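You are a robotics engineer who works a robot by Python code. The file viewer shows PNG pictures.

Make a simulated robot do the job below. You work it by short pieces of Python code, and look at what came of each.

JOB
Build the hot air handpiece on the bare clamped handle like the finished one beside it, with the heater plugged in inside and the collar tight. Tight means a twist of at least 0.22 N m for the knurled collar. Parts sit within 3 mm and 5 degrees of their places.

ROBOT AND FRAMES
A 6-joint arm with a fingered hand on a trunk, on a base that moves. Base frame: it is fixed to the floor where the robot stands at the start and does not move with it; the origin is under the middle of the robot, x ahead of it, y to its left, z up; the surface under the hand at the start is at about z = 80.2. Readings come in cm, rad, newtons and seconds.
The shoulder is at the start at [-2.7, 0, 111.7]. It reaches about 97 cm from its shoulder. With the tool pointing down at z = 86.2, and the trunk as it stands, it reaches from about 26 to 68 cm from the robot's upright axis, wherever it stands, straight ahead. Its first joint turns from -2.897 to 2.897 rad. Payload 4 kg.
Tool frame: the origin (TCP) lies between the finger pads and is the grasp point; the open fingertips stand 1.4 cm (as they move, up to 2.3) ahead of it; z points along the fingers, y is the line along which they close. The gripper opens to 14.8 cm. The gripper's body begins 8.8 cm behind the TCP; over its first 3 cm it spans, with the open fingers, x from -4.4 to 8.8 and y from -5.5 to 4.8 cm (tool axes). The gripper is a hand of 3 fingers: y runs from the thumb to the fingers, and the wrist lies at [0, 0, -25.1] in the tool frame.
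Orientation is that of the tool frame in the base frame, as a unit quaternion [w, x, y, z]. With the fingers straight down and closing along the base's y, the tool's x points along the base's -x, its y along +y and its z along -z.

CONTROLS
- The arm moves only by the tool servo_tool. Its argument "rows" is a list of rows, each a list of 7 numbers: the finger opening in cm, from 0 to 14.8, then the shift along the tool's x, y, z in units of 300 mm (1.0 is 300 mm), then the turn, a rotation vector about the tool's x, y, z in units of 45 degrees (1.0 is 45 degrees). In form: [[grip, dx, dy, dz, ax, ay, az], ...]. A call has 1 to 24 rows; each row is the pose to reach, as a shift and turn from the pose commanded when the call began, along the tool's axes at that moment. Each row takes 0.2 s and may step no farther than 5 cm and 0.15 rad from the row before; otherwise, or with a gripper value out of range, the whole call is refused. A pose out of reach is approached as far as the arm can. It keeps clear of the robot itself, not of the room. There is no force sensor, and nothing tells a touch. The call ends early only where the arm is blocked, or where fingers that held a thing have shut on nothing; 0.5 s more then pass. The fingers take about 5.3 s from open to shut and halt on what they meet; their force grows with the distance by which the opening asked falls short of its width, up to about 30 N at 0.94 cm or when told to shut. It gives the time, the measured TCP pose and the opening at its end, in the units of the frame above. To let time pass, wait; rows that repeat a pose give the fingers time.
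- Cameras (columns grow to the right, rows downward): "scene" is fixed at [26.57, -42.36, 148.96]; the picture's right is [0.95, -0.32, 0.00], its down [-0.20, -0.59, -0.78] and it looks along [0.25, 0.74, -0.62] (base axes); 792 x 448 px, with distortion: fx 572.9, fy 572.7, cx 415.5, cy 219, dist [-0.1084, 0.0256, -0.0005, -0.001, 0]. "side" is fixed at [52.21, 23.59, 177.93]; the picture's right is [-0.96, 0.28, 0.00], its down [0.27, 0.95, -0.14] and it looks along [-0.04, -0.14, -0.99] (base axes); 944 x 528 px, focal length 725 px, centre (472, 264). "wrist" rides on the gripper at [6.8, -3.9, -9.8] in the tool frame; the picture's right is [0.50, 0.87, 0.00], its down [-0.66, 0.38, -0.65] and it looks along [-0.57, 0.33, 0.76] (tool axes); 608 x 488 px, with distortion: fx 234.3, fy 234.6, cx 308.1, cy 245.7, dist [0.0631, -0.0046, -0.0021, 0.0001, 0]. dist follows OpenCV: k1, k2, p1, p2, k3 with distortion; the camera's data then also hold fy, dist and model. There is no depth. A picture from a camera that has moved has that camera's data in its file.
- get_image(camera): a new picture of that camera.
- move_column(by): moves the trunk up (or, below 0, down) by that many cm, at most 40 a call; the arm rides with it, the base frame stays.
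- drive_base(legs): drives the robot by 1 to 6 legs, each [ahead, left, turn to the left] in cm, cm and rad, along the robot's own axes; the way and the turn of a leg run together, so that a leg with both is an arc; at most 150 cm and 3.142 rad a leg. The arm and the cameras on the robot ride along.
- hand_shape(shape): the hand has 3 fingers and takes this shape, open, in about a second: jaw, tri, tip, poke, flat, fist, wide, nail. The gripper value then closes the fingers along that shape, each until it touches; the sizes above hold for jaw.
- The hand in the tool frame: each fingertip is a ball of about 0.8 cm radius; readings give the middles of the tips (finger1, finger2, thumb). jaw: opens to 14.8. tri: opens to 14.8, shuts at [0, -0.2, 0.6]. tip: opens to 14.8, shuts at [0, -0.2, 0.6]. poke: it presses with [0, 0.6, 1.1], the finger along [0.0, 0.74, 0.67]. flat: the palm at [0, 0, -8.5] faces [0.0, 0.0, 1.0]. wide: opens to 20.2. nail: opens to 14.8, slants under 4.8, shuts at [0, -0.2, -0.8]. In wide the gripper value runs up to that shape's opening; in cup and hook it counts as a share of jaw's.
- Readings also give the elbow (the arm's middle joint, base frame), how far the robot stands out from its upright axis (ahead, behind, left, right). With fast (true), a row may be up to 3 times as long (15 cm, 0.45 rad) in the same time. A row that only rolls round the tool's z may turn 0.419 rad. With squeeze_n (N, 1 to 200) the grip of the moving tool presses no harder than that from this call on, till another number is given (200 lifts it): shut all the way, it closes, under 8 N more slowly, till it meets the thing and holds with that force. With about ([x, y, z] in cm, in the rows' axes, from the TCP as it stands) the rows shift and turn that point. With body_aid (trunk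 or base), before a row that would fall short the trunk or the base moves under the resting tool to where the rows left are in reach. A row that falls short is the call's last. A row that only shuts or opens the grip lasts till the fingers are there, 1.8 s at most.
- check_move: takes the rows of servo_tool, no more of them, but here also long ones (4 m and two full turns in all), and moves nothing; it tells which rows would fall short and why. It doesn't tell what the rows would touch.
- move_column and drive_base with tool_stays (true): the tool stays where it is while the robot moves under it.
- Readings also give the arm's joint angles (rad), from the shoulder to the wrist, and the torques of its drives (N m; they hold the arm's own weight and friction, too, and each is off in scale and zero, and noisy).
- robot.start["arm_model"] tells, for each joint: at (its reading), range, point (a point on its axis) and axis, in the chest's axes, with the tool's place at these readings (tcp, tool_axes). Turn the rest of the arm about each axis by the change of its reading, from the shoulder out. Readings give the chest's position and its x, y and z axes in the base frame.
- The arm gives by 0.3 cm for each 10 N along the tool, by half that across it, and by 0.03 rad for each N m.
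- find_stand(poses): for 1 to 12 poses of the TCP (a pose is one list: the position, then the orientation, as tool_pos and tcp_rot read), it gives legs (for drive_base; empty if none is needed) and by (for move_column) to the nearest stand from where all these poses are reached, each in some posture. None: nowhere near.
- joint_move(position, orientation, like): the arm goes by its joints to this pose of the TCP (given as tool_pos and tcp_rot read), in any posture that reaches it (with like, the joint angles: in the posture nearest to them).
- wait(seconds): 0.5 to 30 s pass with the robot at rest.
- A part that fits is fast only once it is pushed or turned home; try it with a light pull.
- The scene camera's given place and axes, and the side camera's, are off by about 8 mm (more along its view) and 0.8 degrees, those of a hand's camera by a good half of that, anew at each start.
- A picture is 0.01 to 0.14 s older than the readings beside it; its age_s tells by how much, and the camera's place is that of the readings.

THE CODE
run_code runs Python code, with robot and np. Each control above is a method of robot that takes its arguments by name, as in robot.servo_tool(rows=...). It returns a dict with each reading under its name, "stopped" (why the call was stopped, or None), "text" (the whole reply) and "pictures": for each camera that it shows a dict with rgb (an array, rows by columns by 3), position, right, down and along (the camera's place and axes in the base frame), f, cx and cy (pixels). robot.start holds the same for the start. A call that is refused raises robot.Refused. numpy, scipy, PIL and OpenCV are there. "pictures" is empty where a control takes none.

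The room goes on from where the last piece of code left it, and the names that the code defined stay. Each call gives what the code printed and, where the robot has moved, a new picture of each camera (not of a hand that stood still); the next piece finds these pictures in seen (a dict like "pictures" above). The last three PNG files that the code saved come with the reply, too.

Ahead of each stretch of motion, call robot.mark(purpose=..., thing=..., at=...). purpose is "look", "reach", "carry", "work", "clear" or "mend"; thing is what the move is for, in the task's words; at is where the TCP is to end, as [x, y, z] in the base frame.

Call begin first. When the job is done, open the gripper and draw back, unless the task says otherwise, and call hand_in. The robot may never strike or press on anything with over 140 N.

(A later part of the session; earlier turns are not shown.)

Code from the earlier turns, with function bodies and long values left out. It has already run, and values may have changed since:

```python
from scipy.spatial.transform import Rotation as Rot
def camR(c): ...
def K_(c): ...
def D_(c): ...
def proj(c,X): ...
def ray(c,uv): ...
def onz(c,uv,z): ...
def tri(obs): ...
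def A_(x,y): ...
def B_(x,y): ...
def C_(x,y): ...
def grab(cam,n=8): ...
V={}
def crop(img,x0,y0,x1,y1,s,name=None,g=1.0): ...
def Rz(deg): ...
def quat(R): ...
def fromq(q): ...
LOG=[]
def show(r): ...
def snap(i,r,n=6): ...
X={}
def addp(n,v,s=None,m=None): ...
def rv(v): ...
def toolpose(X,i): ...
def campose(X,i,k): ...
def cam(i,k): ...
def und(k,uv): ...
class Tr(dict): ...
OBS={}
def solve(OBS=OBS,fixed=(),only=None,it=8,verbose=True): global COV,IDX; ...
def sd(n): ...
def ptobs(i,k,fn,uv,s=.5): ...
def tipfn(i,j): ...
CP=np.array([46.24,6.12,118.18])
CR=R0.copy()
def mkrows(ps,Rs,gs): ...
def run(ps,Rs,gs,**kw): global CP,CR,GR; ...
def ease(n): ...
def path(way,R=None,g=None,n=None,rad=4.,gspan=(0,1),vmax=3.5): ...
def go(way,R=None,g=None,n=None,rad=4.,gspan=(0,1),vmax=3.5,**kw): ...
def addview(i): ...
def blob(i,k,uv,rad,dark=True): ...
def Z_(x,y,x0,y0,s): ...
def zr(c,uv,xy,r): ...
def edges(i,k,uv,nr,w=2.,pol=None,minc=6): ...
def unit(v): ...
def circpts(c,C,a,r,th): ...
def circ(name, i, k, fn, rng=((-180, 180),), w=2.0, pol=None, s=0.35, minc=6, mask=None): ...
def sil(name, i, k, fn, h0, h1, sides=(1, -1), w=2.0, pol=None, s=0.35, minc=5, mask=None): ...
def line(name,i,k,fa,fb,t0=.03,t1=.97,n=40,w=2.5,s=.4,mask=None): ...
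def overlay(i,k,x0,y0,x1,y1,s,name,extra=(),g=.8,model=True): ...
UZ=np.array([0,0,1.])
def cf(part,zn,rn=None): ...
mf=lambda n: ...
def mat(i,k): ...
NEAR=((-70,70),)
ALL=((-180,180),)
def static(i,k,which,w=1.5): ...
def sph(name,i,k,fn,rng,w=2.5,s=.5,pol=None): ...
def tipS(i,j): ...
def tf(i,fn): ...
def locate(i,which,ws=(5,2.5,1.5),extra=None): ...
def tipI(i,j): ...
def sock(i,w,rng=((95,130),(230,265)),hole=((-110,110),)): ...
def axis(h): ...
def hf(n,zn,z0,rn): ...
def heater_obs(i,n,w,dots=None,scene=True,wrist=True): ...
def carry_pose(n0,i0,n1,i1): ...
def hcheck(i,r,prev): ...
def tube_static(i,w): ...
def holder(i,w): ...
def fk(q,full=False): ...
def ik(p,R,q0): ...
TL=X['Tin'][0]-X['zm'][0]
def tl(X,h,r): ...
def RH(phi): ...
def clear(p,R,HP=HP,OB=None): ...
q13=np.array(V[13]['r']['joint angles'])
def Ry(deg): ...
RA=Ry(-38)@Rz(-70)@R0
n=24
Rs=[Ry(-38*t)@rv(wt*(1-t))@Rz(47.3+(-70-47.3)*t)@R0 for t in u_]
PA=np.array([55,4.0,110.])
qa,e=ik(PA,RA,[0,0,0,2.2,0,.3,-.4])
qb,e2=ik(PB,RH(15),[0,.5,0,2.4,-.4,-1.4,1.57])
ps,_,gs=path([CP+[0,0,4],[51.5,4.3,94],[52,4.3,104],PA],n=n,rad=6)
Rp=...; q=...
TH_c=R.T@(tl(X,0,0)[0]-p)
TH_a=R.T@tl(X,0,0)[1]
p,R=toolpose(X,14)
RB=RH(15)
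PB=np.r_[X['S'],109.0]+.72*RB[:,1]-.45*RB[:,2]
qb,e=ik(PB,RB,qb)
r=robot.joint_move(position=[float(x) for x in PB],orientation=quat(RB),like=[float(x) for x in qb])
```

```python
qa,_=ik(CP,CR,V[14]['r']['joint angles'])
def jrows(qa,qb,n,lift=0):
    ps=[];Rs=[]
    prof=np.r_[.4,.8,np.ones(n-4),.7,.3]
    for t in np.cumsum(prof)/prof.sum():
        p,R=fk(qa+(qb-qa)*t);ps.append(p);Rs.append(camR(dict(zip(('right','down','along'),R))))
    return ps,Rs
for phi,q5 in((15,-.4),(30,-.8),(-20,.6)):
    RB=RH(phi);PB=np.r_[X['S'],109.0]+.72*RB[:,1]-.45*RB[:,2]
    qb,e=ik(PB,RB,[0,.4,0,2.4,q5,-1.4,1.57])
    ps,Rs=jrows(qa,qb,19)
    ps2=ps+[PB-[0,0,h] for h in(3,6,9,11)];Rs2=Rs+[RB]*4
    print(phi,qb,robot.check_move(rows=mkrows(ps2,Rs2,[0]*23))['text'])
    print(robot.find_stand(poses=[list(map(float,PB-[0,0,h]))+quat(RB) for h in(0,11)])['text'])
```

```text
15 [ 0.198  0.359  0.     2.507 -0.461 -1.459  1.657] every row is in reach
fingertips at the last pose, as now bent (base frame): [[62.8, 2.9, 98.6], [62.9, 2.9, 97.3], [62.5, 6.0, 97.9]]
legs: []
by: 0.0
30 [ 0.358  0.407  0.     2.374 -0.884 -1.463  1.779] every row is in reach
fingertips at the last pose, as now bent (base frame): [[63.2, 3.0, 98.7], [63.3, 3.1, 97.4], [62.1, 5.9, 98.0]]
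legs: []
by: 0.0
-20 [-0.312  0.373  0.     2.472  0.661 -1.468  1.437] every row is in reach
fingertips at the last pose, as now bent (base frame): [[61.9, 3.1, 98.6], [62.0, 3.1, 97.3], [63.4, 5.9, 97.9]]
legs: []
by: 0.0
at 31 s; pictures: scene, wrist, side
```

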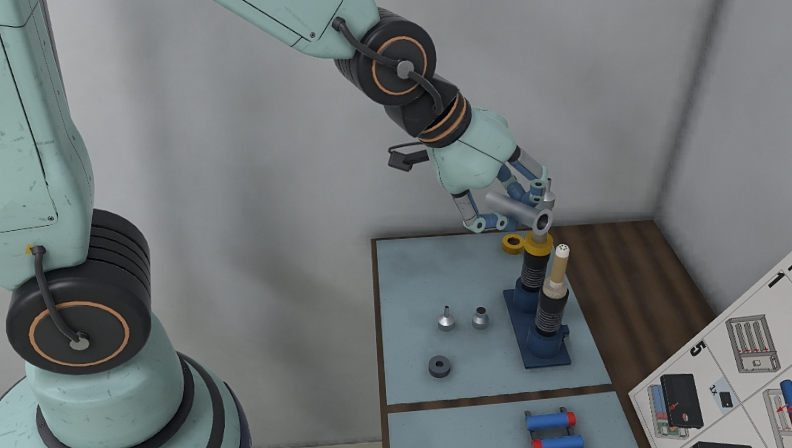

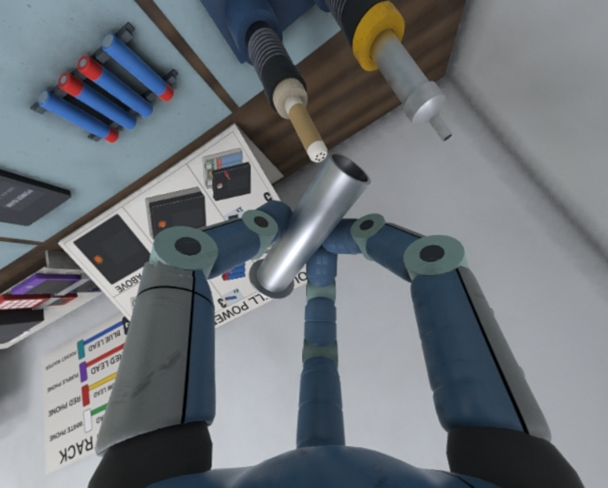

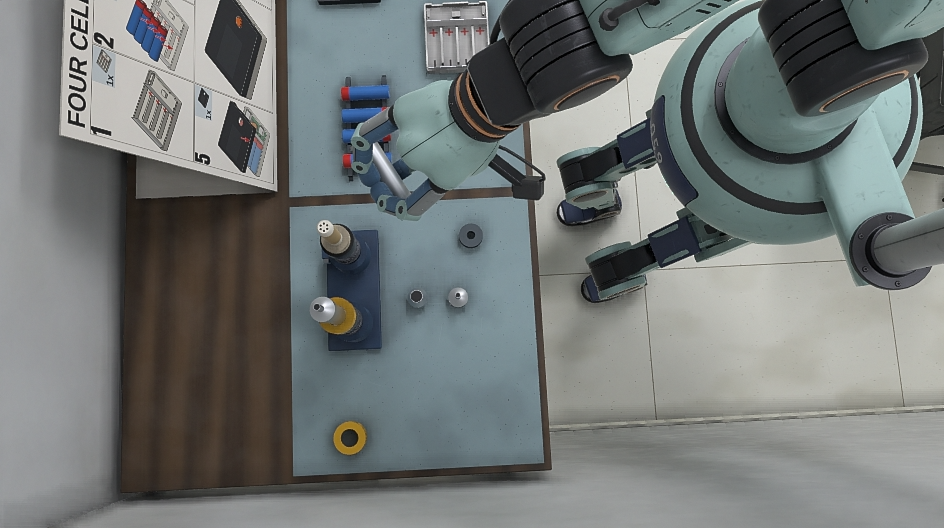

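```python
RB=RH(20);PB=np.r_[X['S']+[.15,.1],107.5]+.72*RB[:,1]-.45*RB[:,2]
qb,e=ik(PB,RB,[0,.4,0,2.4,-.5,-1.4,1.57])
ps,Rs=jrows(qa,qb,19)
zz=np.interp(np.arange(19),[0,13,15,17,18],[110,109.7,109,107.8,107.5])
ps=[np.r_[p[:2],z] for p,z in zip(ps,zz)];Rs[-1]=RB;ps[-1]=PB
q=qa;Rp=CR
for p,R in zip(ps,Rs):
    q,e=ik(p,R,q);print(p,q,round(clear(p,R),1),round(Rot.from_matrix(Rp.T@R).magnitude(),3));Rp=R
t=robot.check_move(rows=mkrows(ps,Rs,[0]*19))['text'];print(t)
if t.startswith('every row'):
    robot.mark(purpose='carry',thing='tube',at=list(PB))
    r=run(ps,Rs,[0]*19);print(r['chest position'])
    snap(15,r);addview(15)
    crop(V[15]['wrist']['img'],160,130,400,420,4,'c.png',.8)
    crop(V[15]['scene']['img'],510,160,630,300,7,'a.png',.7)
    crop(V[15]['side']['img'],270,160,390,280,8,'b.png',.7);
```

```text
[ 55.632   3.788 110.   ] [-0.029 -0.187  0.     2.331 -0.133  0.173 -0.161] 9.8 0.043
[ 56.836   3.402 109.977] [-0.016 -0.164  0.     2.332 -0.134  0.106 -0.096] 8.9 0.085
[ 58.228   2.998 109.954] [ 0.001 -0.136  0.     2.335  0.097  0.02  -0.245] 7.8 0.106
[ 59.489   2.682 109.931] [ 0.018 -0.108  0.     2.338 -0.35  -0.068  0.283] 7.0 0.106
[ 60.618   2.453 109.908] [ 0.035 -0.081  0.     2.343 -0.326 -0.156  0.341] 6.4 0.106
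[ 61.61    2.309 109.885] [ 0.052 -0.053  0.     2.349 -0.339 -0.246  0.436] 6.0 0.107
[ 62.465   2.244 109.862] [ 0.069 -0.025  0.     2.356 -0.36  -0.337  0.539] 5.7 0.109
[ 63.179   2.253 109.838] [ 0.086  0.003  0.     2.364 -0.383 -0.429  0.645] 5.7 0.111
[ 63.752   2.326 109.815] [ 0.103  0.032  0.     2.373 -0.406 -0.523  0.752] 5.7 0.113
[ 64.181   2.453 109.792] [ 0.121  0.061  0.     2.382 -0.43  -0.618  0.86 ] 5.8 0.116
[ 64.468   2.62  109.769] [ 0.138  0.091  0.     2.392 -0.453 -0.714  0.967] 5.5 0.119
[ 64.613   2.816 109.746] [ 0.155  0.123  0.     2.403 -0.476 -0.813  1.074] 5.0 0.122
[ 64.617   3.025 109.723] [ 0.172  0.156  0.     2.414 -0.498 -0.913  1.181] 4.4 0.125
[ 64.485   3.232 109.7  ] [ 0.189  0.19   0.     2.425 -0.52  -1.015  1.288] 3.9 0.129
[ 64.218   3.42  109.35 ] [ 0.206  0.237  0.     2.437 -0.539 -1.127  1.387] 3.1 0.132
[ 63.822   3.573 109.   ] [ 0.222  0.287  0.     2.448 -0.56  -1.241  1.486] 2.5 0.135
[ 63.302   3.675 108.4  ] [ 0.238  0.348  0.     2.457 -0.58  -1.362  1.58 ] 1.7 0.138
[ 62.867   3.707 107.8  ] [ 0.249  0.398  0.     2.461 -0.596 -1.451  1.643] 1.2 0.099
[ 62.664   3.709 107.5  ] [ 0.254  0.422  0.     2.462 -0.603 -1.49   1.669] 0.9 0.043
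every row is in reach
fingertips at the last pose, as now bent (base frame): [[63.1, 3.0, 108.1], [63.2, 3.1, 106.8], [62.5, 6.1, 107.4]]
{'stopped': None, 'clock': 35.4, 'tool_pos': [62.68, 3.77, 107.5], 'tcp_rot': [-0.122, 0.699, 0.124, 0.694], 'opening': 2.25, 'fingertips': [[0.72, 0.74, 0.25], [-0.61, 0.82, 0.2], [-0.02, -2.36, 0.6]], 'joint angles': [0.255, 0.419, 0.0, 2.464, -0.604, -1.485, 1.669], 'joint torques': [0.3, -10.38, 0.46, -3.42, -0.06, -1.12, -0.04]}
[6.06, 3.05, 112.02]
at 35 s; pictures: scene, wrist, side, c.png, a.png, b.png
```

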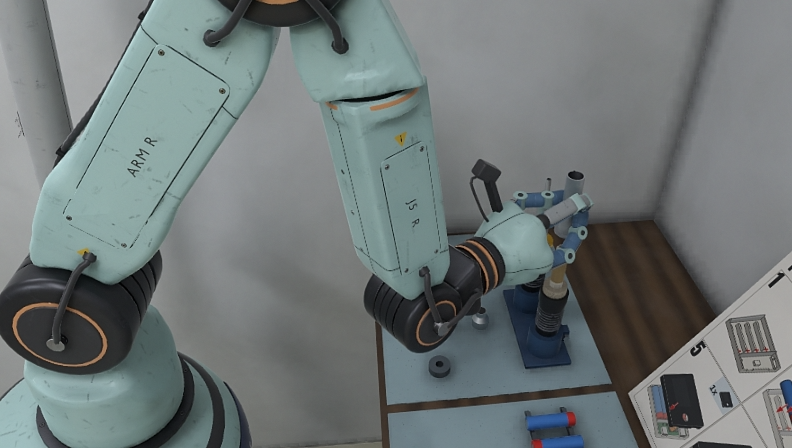

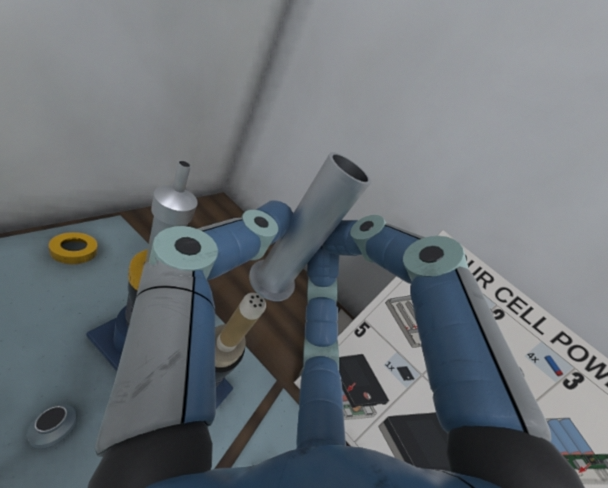

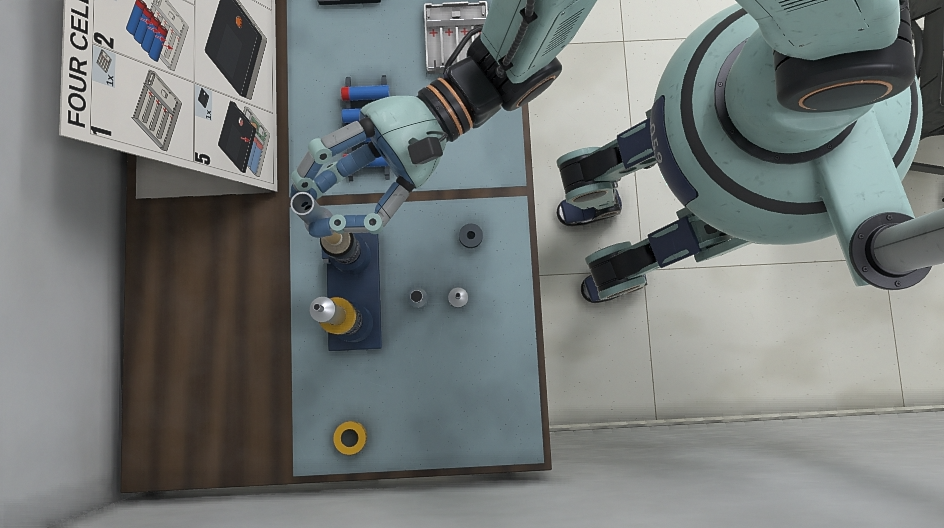

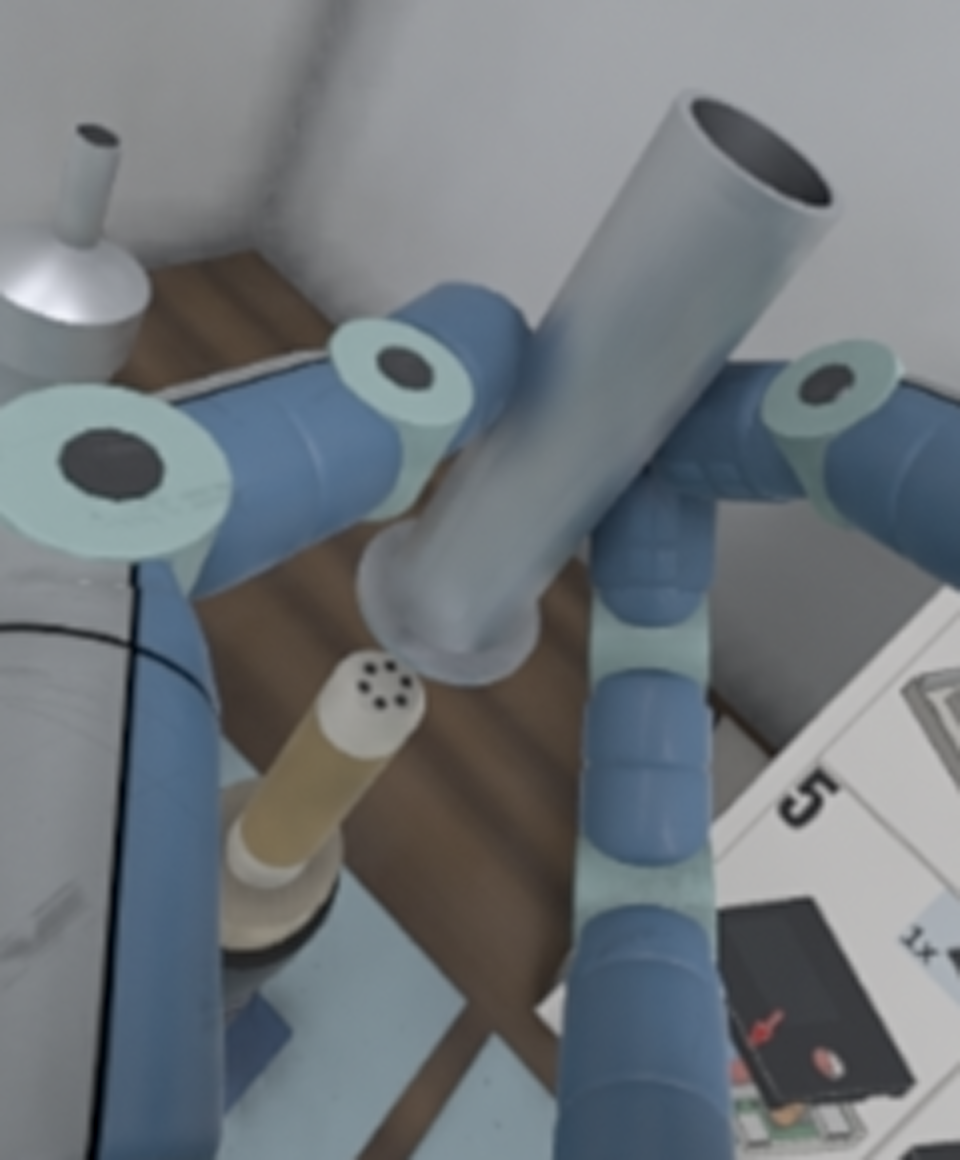

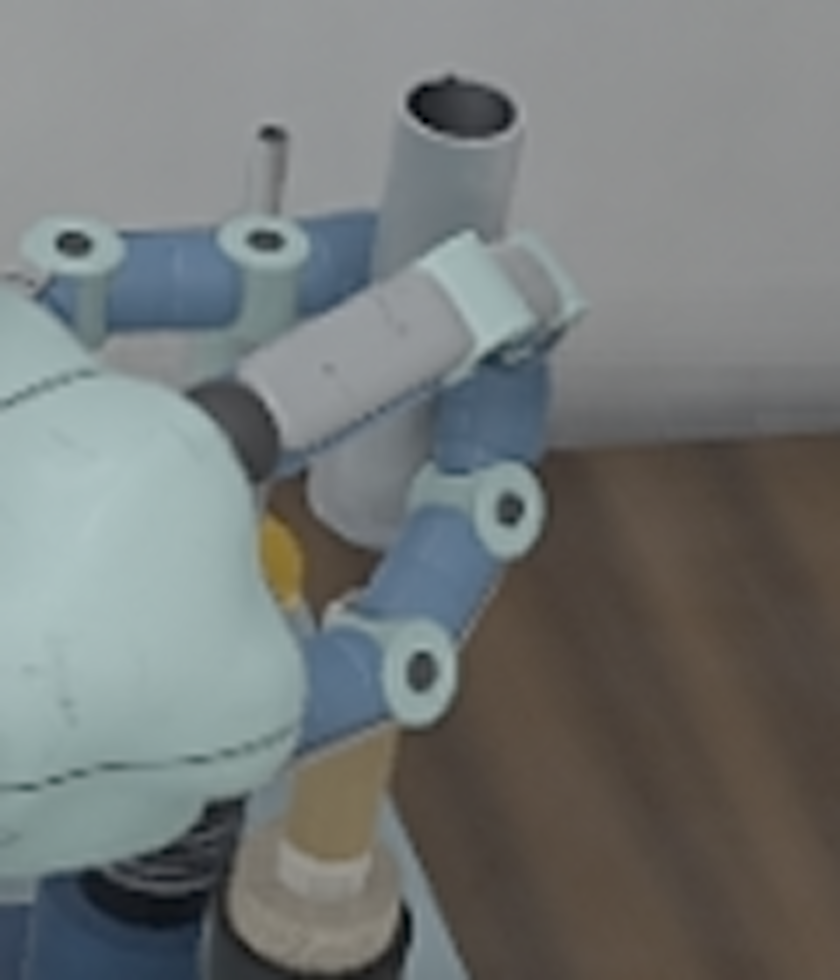

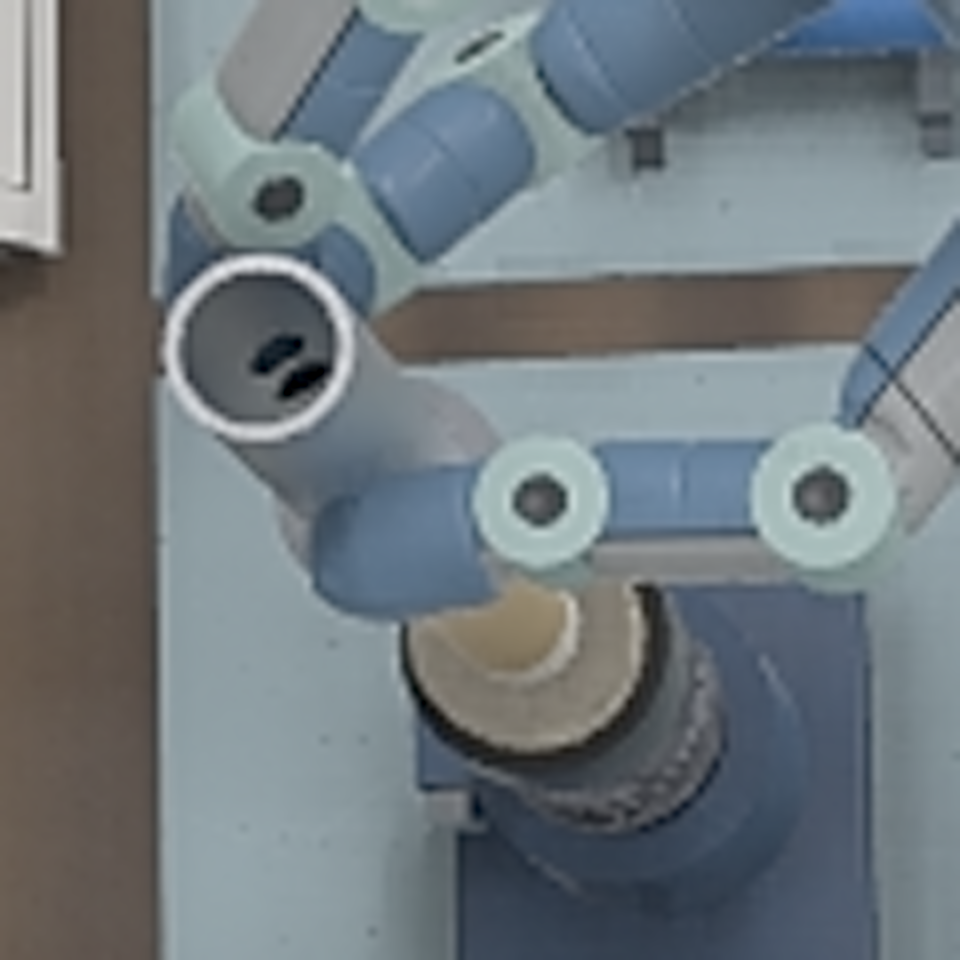

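```python
for k in list(OBS):
    if k[1] in(6,7,8,9,12,13) or (k[1]==11 and k[3] in('T','Tin')): del OBS[k]
addp('hI',X['h10'].copy(),np.array([.3,.3,.2,.03,.03]))
htop=lambda X:hf('hI','Htop','Hbot','Hr')(X)[0]
dS=[blob(11,'side',Z_(x,y,310,195,6),1.6) for x,y in[(83,171),(102,180),(103,203),(84,215),(65,205),(64,183)]]
OBS['pt',11,'side','heater']=ptobs(11,'side',htop,np.mean(dS,0),.15)
def fixed_heater(i,w,bot=True):
    circ('Hb1',i,'wrist',hf('hI','Hb1','Hbot','Hb1'),NEAR,w,-1);circ('Hb0',i,'wrist',hf('hI','Hb0','Hbot','Hb1'),NEAR,w,1)
    sil('Hw',i,'wrist',hf('hI','Hb1','Hbot','Hr'),.1,.5,pol=-1,w=w)
locate(14,'f',extra=lambda w:fixed_heater(14,w))
heater_obs(14,'hI',1.5,None,wrist=False)
d15=[blob(15,'wrist',Z_(x,y,160,130,4),2.3) for x,y in[(371,668),(390,665),(405,682),(401,701),(380,704),(365,687)]]
OBS['pt',15,'wrist','heater']=ptobs(15,'wrist',htop,np.mean(d15,0),.15)
locate(15,'CWF',extra=lambda w:fixed_heater(15,w))
def tb(n,top,rn):
    def fn(X):
        h=X[n];a=axis(h);return h[:3]+a*(X['Tin' if top else 'Tfl'][0]-X['zm'][0]),a,X[rn][-1]
    return fn
p,R=toolpose(X,15);addp('t15',np.r_[p+R@[-4.41,-.72,.45],0,0],np.array([.5,.5,.3,.05,.05]))
def tube_obs(i,n,w,fl=True):
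    for k in('wrist','scene','side'): circ('Tin',i,k,tb(n,1,'Tin'),ALL,w,1)
    circ('Tout',i,'side',tb(n,1,'Tout'),ALL,w,-1)
    if fl: circ('Tfl',i,'wrist',tb(n,0,'Tfl'),((85,115),(245,275)),w,-1)
    if fl: circ('Tfb',i,'wrist',lambda X:(X[n][:3],axis(X[n]),X['Tfl'][1]),((-80,-30),(30,80)),w,-1)
for w in(4,2.5,1.5):
    tube_obs(15,'t15',w);solve(only=['t15'],it=3)
print(X['t15'])
solve(it=3)
for n in('t15','hI','S','Stop','Tfl','zm','wrist'):print(n,X[n],sd(n))
p,R=toolpose(X,15);print(p,p-CP,Rot.from_matrix(R@CR.T).as_rotvec())
print('flange - heater top',X['t15'][:3]-htop(X))
for k,f in OBS.items():
    if k[1] in(11,14,15): e=f(X)[0];print(k,len(e),e.mean().round(2),e.std().round(2))
overlay(15,'wrist',200,140,380,370,5,'c.png')
h=X['t15']
overlay(15,'scene',540,165,600,295,8,'a.png',extra=[(h[:3],axis(h),1.53)])
overlay(15,'side',280,185,360,265,10,'b.png',extra=[(h[:3]+[0,0,.2],axis(h),1.53)])
```

```text
cost 21.0 131 last step 0.0004
cost 21.9 133 last step 0.0
cost 21.6 135 last step 0.0
tool [ 54.957   3.946 109.981] minus cmd [-0.043 -0.054 -0.019] rot [-0.0039, 0.0018, 0.0011] [0.025 0.016 0.016 0.001 0.001 0.001]
cost 52.7 273 last step 0.0004
cost 55.9 275 last step 0.0
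cost 53.8 275 last step 0.0
tool [ 62.615   3.667 107.64 ] minus cmd [-0.048 -0.042  0.14 ] rot [-0.0043, 0.0068, -0.0014] [0.008 0.005 0.008 0.    0.    0.   ]
cost 56.2 284 last step 0.0011
cost 55.9 286 last step 0.0
cost 55.8 286 last step 0.0
[ 62.684   4.414 103.306  -0.018   0.012]
cost 910.5 5179 last step 0.001
t15 [ 62.618   4.434 103.349  -0.014   0.012] [0.045 0.033 0.044 0.002 0.001]
hI [62.702  4.485 94.031 -0.003 -0.002] [0.045 0.035 0.044 0.002 0.002]
S [62.676  4.459] [0.044 0.033]
Stop [93.979  1.621] [0.044 0.006]
Tfl [80.375  1.525] [0.052 0.004]
zm [80.212] [0.051]
wrist [-0.456 -0.334 -0.064  0.002 -0.001 -0.002] [0.01  0.019 0.055 0.001 0.001 0.001]
[ 62.576   3.68  107.635] [-0.087 -0.028  0.135] [-0.003  0.004 -0.001]
flange - heater top [-0.065 -0.037  2.72 ]
('l', 11, 'wrist', 'm1m2') 61 -0.01 0.07
('l', 11, 'wrist', 'm3m4') 8 0.0 0.08
('l', 11, 'wrist', 'm4m1') 68 0.01 0.11
('c', 11, 'wrist', 'Wtip') 38 0.07 0.11
('c', 11, 'wrist', 'Hhold') 39 0.01 0.08
('c', 11, 'wrist', 'Hhold1') 40 0.02 0.12
('pt', 11, 'side', 'heater') 2 0.02 0.03
('l', 14, 'wrist', 'm3m4') 25 0.01 0.04
('l', 14, 'wrist', 'm4m1') 33 -0.01 0.05
('c', 14, 'wrist', 'Fc0') 23 0.01 0.08
('c', 14, 'wrist', 'Fc1') 18 0.1 0.04
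('c', 14, 'wrist', 'Hb1') 16 0.18 0.23
('c', 14, 'wrist', 'Hb0') 14 -0.09 0.15
('s', 14, 'wrist', 'Hw') 6 0.18 0.06
('c', 14, 'scene', 'Hb1') 13 0.04 0.17
('c', 14, 'scene', 'Hb0') 12 -0.06 0.09
('c', 14, 'scene', 'Hbot') 12 -0.3 0.51
('pt', 15, 'wrist', 'heater') 2 0.05 0.06
('l', 15, 'wrist', 'm2m3') 28 -0.03 0.08
('l', 15, 'wrist', 'm3m4') 31 -0.06 0.1
('l', 15, 'wrist', 'm4m1') 25 0.04 0.04
('c', 15, 'wrist', 'Cin') 29 0.03 0.24
('c', 15, 'wrist', 'Cout') 24 0.01 0.06
('c', 15, 'wrist', 'Cbot') 21 -0.01 0.17
('c', 15, 'wrist', 'Wtip') 25 0.13 0.14
('c', 15, 'wrist', 'Ftip') 17 0.2 0.1
('c', 15, 'wrist', 'Fcone') 30 0.01 0.12
('c', 15, 'wrist', 'Hb1') 21 0.08 0.21
('c', 15, 'wrist', 'Hb0') 16 -0.03 0.23
('s', 15, 'wrist', 'Hw') 6 0.13 0.06
('c', 15, 'wrist', 'Tin') 95 -0.01 0.07
('c', 15, 'scene', 'Tin') 36 0.01 0.13
('c', 15, 'side', 'Tin') 46 0.09 0.09
('c', 15, 'side', 'Tout') 57 -0.01 0.14
('c', 15, 'wrist', 'Tfl') 20 0.05 0.14
('c', 15, 'wrist', 'Tfb') 32 -0.02 0.1
at 35 s; pictures: c.png, a.png, b.png
```

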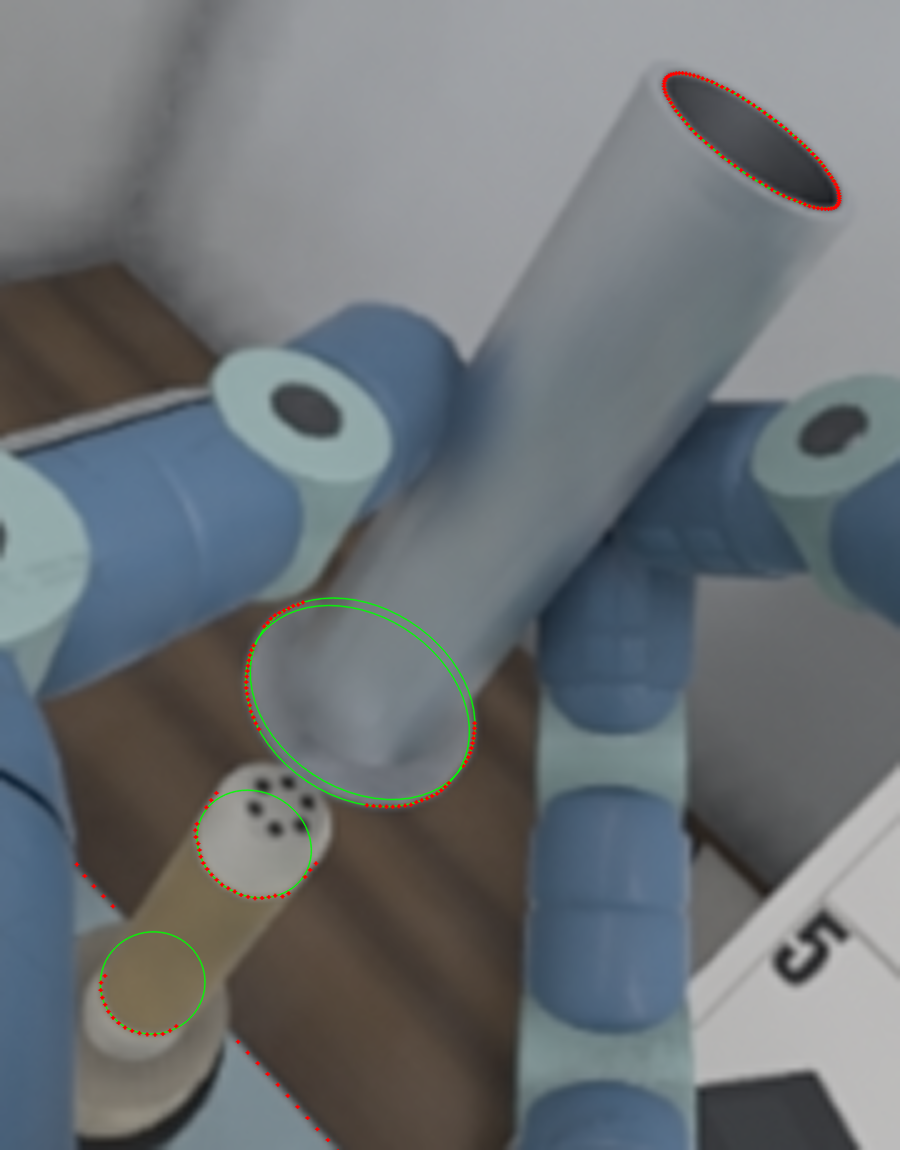

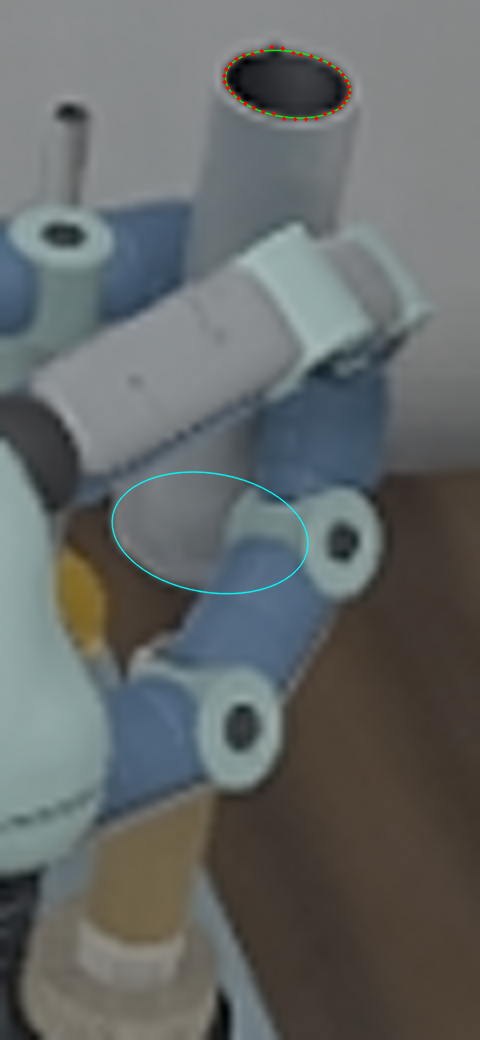

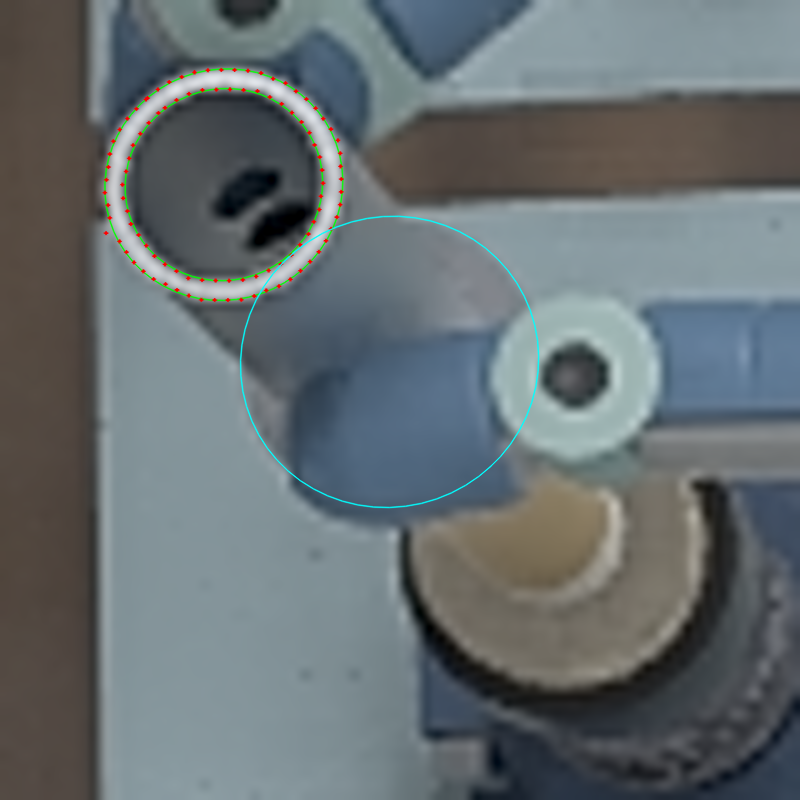

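```python
def align(i,n,goal,ga=UZ):
    p,R=toolpose(X,i);h=X[n];M=rv(np.cross(axis(h),ga));pn=np.array(goal)+M@(p-h[:3])
    return CP+(pn-p),M@CR
tgt,Rn=align(15,'t15',htop(X)+[0,0,.15],unit([-.002,-.001,1]))
robot.mark(purpose='carry',thing='tube',at=list(tgt))
r=go([tgt],R=Rn,n=4)
def tcheck(i,r,prev,ex=None,which='CW',fl=True):
    snap(i,r,4);addview(i)
    locate(i,which,extra=ex)
    n='t%d'%i;carry_pose('t%d'%prev,prev,n,i);print('pred',X[n])
    for w in(3,2,1.5):
        tube_obs(i,n,w,fl);solve(only=[n],it=3,verbose=False)
    h=X[n];p,R=toolpose(X,i);print(h,'flange - heater top',h[:3]-htop(X),'over socket',h[2]-X['Stop'][0],'in hand',R.T@(h[:3]-p))
    overlay(i,'wrist',0,90,400,440,3,'c.png')
    overlay(i,'side',280,185,370,275,8,'b.png')
tcheck(16,r,15,lambda w:circ('Hb0',16,'wrist',hf('hI','Hb0','Hbot','Hb1'),NEAR,w,1),'CWF')
```

```text
{'stopped': None, 'clock': 36.5, 'tool_pos': [62.72, 3.78, 104.81], 'tcp_rot': [-0.126, 0.699, 0.119, 0.694], 'opening': 2.26, 'fingertips': [[0.72, 0.74, 0.25], [-0.61, 0.82, 0.2], [-0.02, -2.36, 0.6]], 'joint angles': [0.253, 0.51, 0.0, 2.447, -0.6, -1.546, 1.637], 'joint torques': [0.12, -11.65, 0.57, -2.58, -0.01, -1.06, -0.04]}
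cost 43.1 261 last step 0.0005
cost 40.4 259 last step 0.0
cost 39.7 259 last step 0.0
tool [ 62.666   3.674 104.88 ] minus cmd [-0.112 -0.016 -0.039] rot [-0.0055, -0.0025, 0.0001] [0.009 0.007 0.006 0.    0.    0.   ]
pred [ 62.686   4.472 100.602  -0.009   0.002]
[ 62.679   4.47  100.61   -0.01    0.001] flange - heater top [-0.004 -0.001 -0.019] over socket 6.6311099681531545 in hand [-4.276 -0.7    0.31 ]
at 37 s; pictures: scene, wrist, side, c.png, b.png
```

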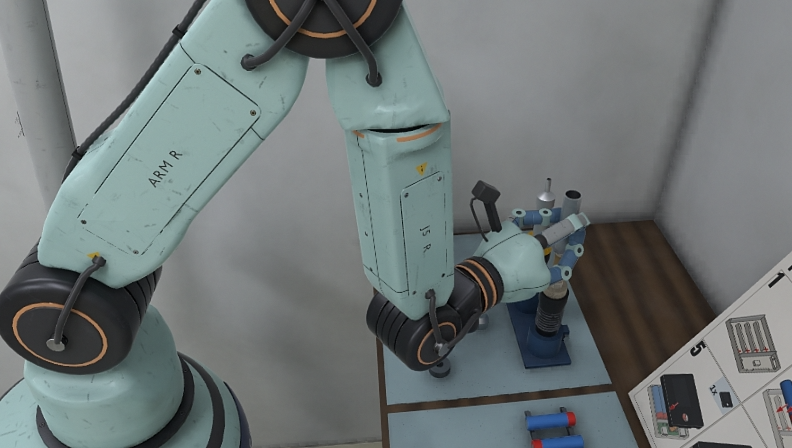

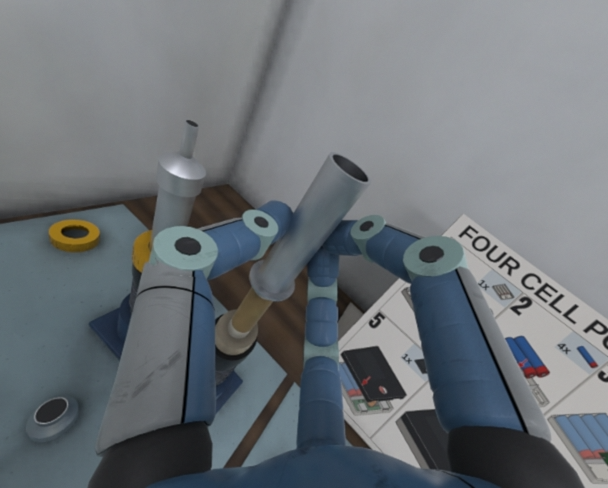

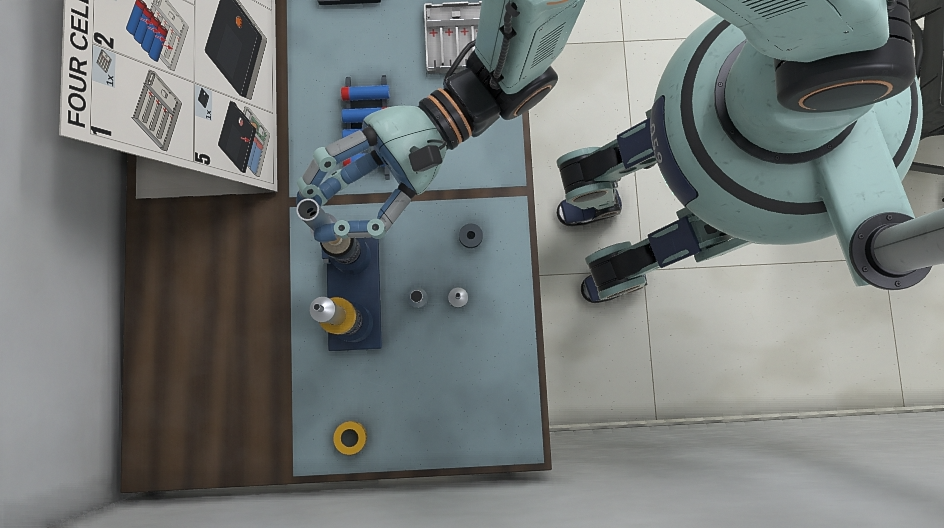

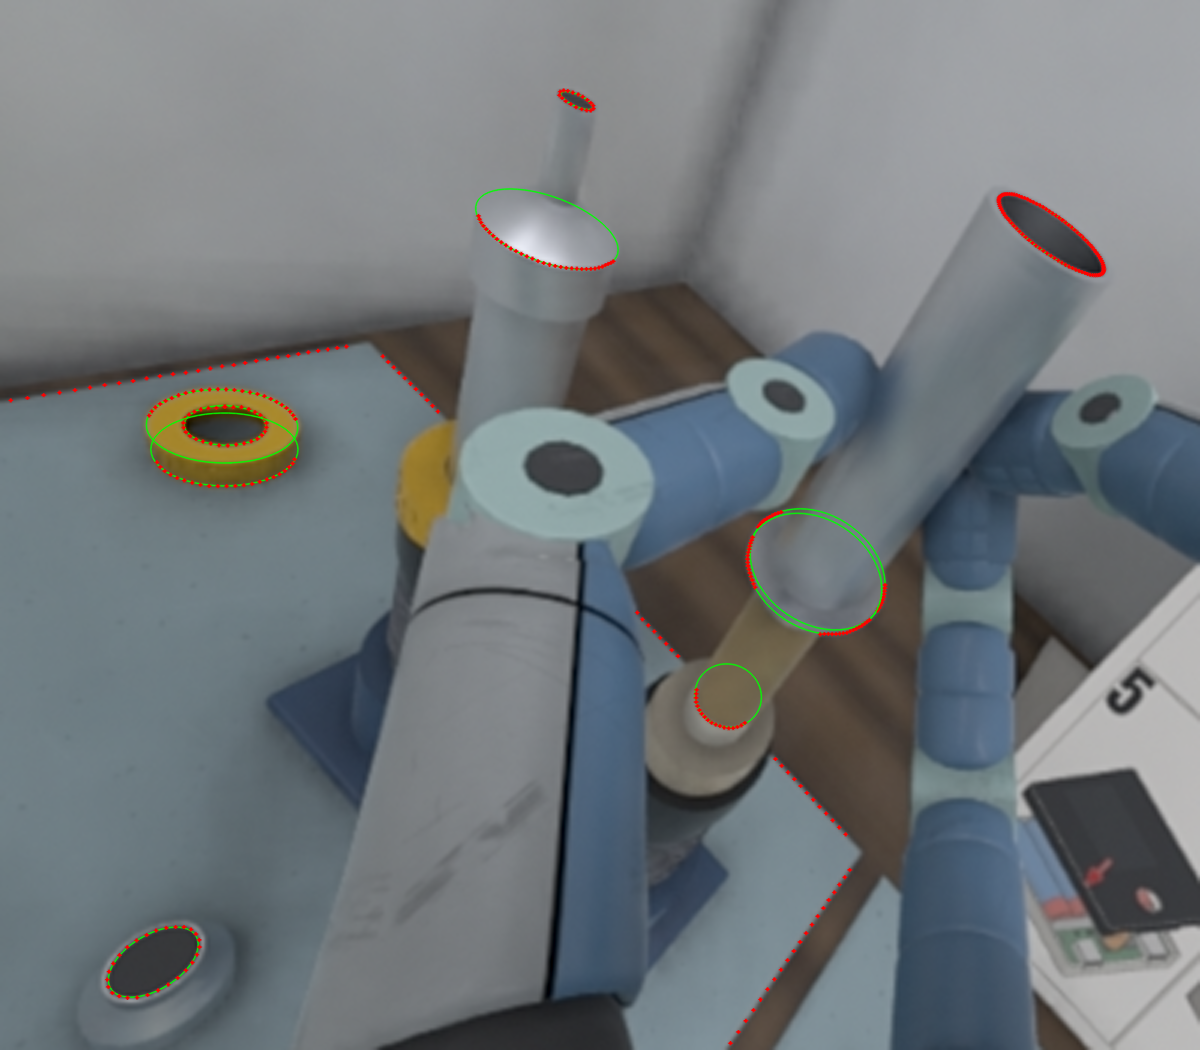

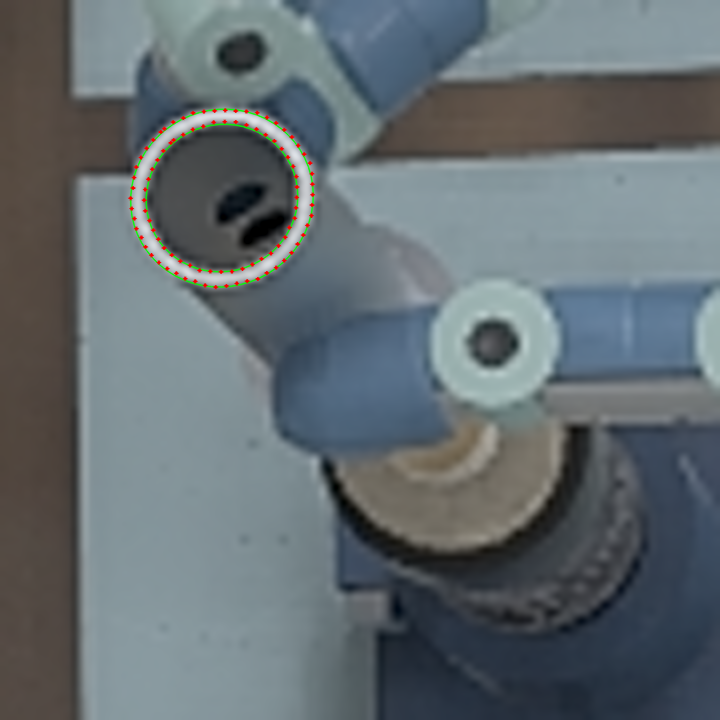

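```python
ha=axis(X['hI'])
tgt,Rn=align(16,'t16',htop(X)-ha*3.0,unit([-.002,-.001,1]))
robot.mark(purpose='carry',thing='tube',at=list(tgt))
r=go([tgt],R=Rn,n=7)
tcheck(17,r,16,None,'CF',False)
```

```text
{'stopped': None, 'clock': 38.1, 'tool_pos': [62.79, 3.83, 101.97], 'tcp_rot': [-0.129, 0.7, 0.115, 0.692], 'opening': 2.27, 'fingertips': [[0.72, 0.74, 0.25], [-0.53, 0.83, 0.2], [-0.02, -2.36, 0.6]], 'joint angles': [0.246, 0.602, 0.0, 2.423, -0.595, -1.599, 1.607], 'joint torques': [0.19, -11.72, 0.46, -1.86, -0.09, -1.15, -0.06]}
cost 25.0 218 last step 0.0001
cost 25.1 216 last step 0.0
cost 25.1 216 last step 0.0
tool [ 62.779   3.727 102.077] minus cmd [-0.045  0.039  0.14 ] rot [-0.0005, -0.0059, 0.0001] [0.013 0.009 0.005 0.    0.    0.001]
pred [62.773  4.554 97.812 -0.005 -0.006]
[62.723  4.516 97.818  0.004  0.001] flange - heater top [ 0.04   0.045 -2.811] over socket 3.8391488326902845 in hand [-4.27  -0.681  0.25 ]
at 38 s; pictures: scene, wrist, side, c.png, b.png
```

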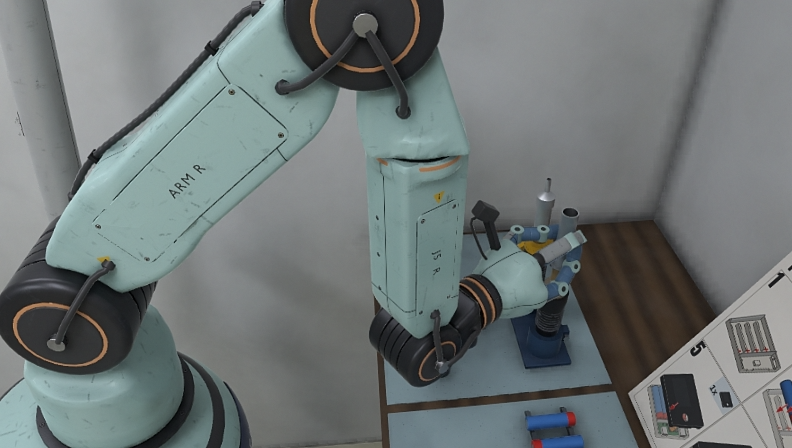

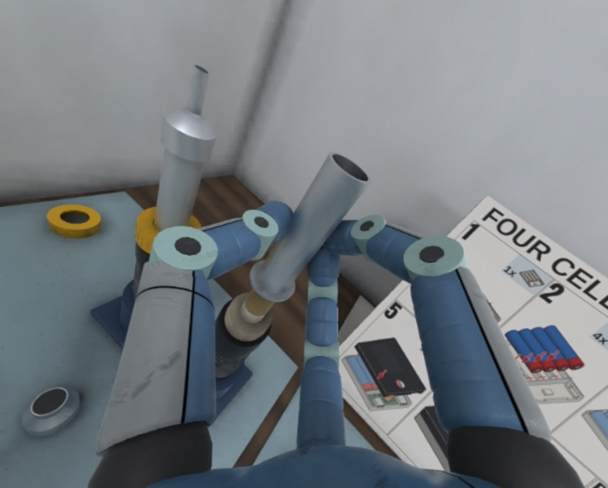

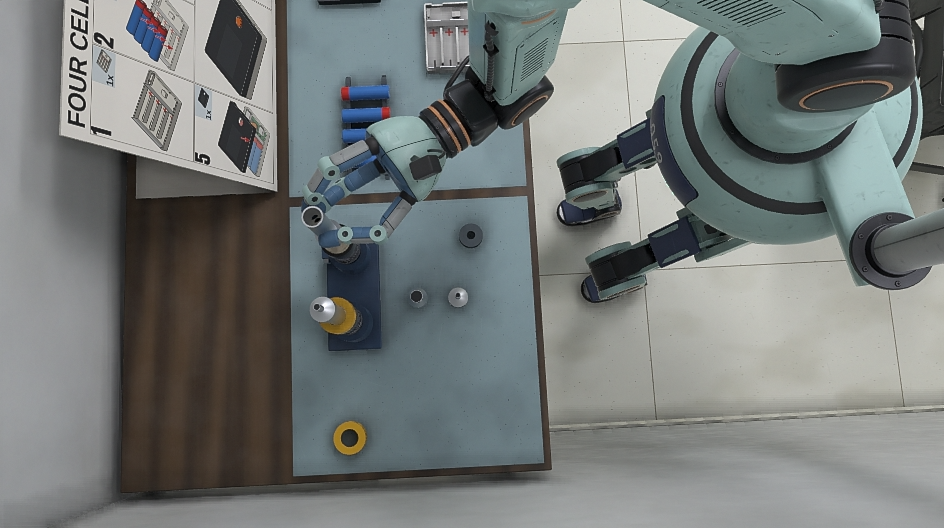

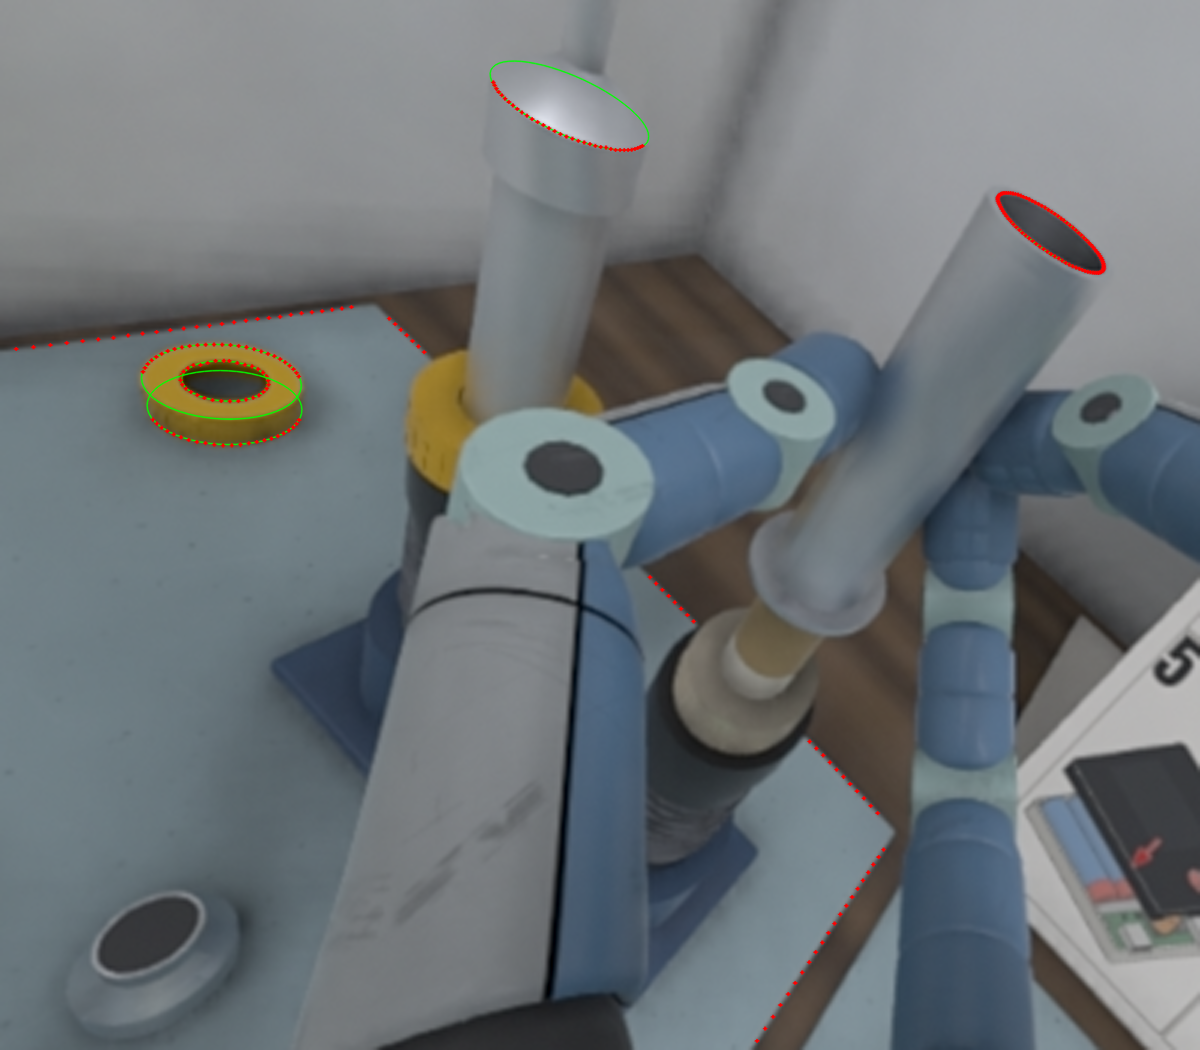

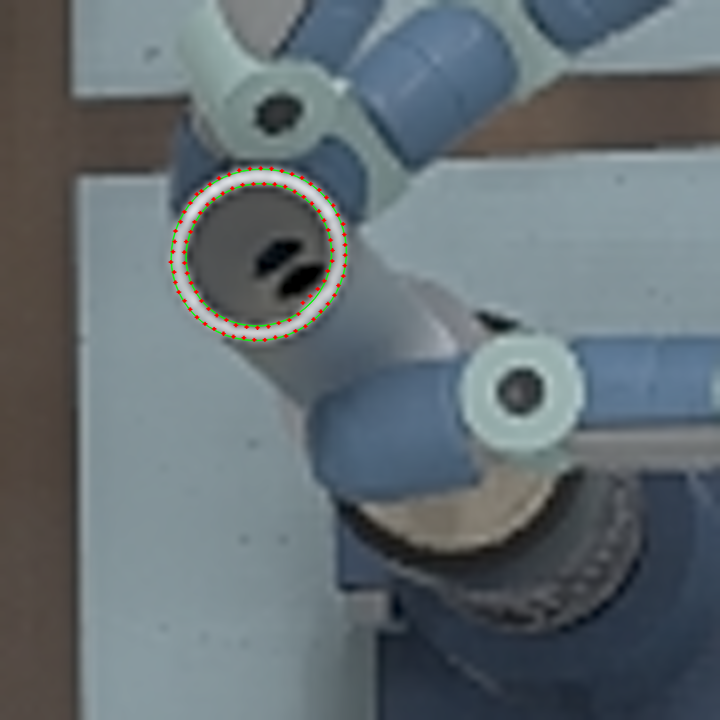

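```python
tgt=CP+[-.06,-.045,-3.8]
robot.mark(purpose='carry',thing='tube',at=list(tgt))
e=ease(8);ps=[np.r_[tgt[:2],CP[2]-3.8*a] for a in e]
r=run(ps,[CR]*8,[0]*8,squeeze_n=8)
tcheck(18,r,17,None,'Cf',False)
```

```text
{'stopped': None, 'clock': 39.9, 'tool_pos': [62.73, 3.74, 98.11], 'tcp_rot': [-0.131, 0.703, 0.115, 0.69], 'opening': 2.25, 'fingertips': [[0.79, 0.85, 0.22], [-0.59, 0.88, 0.27], [0.03, -2.31, 0.77]], 'joint angles': [0.246, 0.724, 0.0, 2.384, -0.597, -1.662, 1.566], 'joint torques': [0.58, -11.31, 0.48, -0.81, -0.04, -0.61, -0.05]}
cost 29.0 222 last step 0.0001
cost 29.7 221 last step 0.0
cost 29.7 221 last step 0.0
tool [62.685  3.656 98.223] minus cmd [-0.08   0.013  0.087] rot [0.0021, 0.0014, 0.0004] [0.01  0.007 0.007 0.    0.001 0.001]
pred [62.597  4.456 93.967  0.012 -0.001]
[62.677  4.489 93.99   0.002 -0.002] flange - heater top [-0.006  0.018 -6.639] over socket 0.011545989833734893 in hand [-4.246 -0.686  0.336]
at 40 s; pictures: scene, wrist, side, c.png, b.png
```

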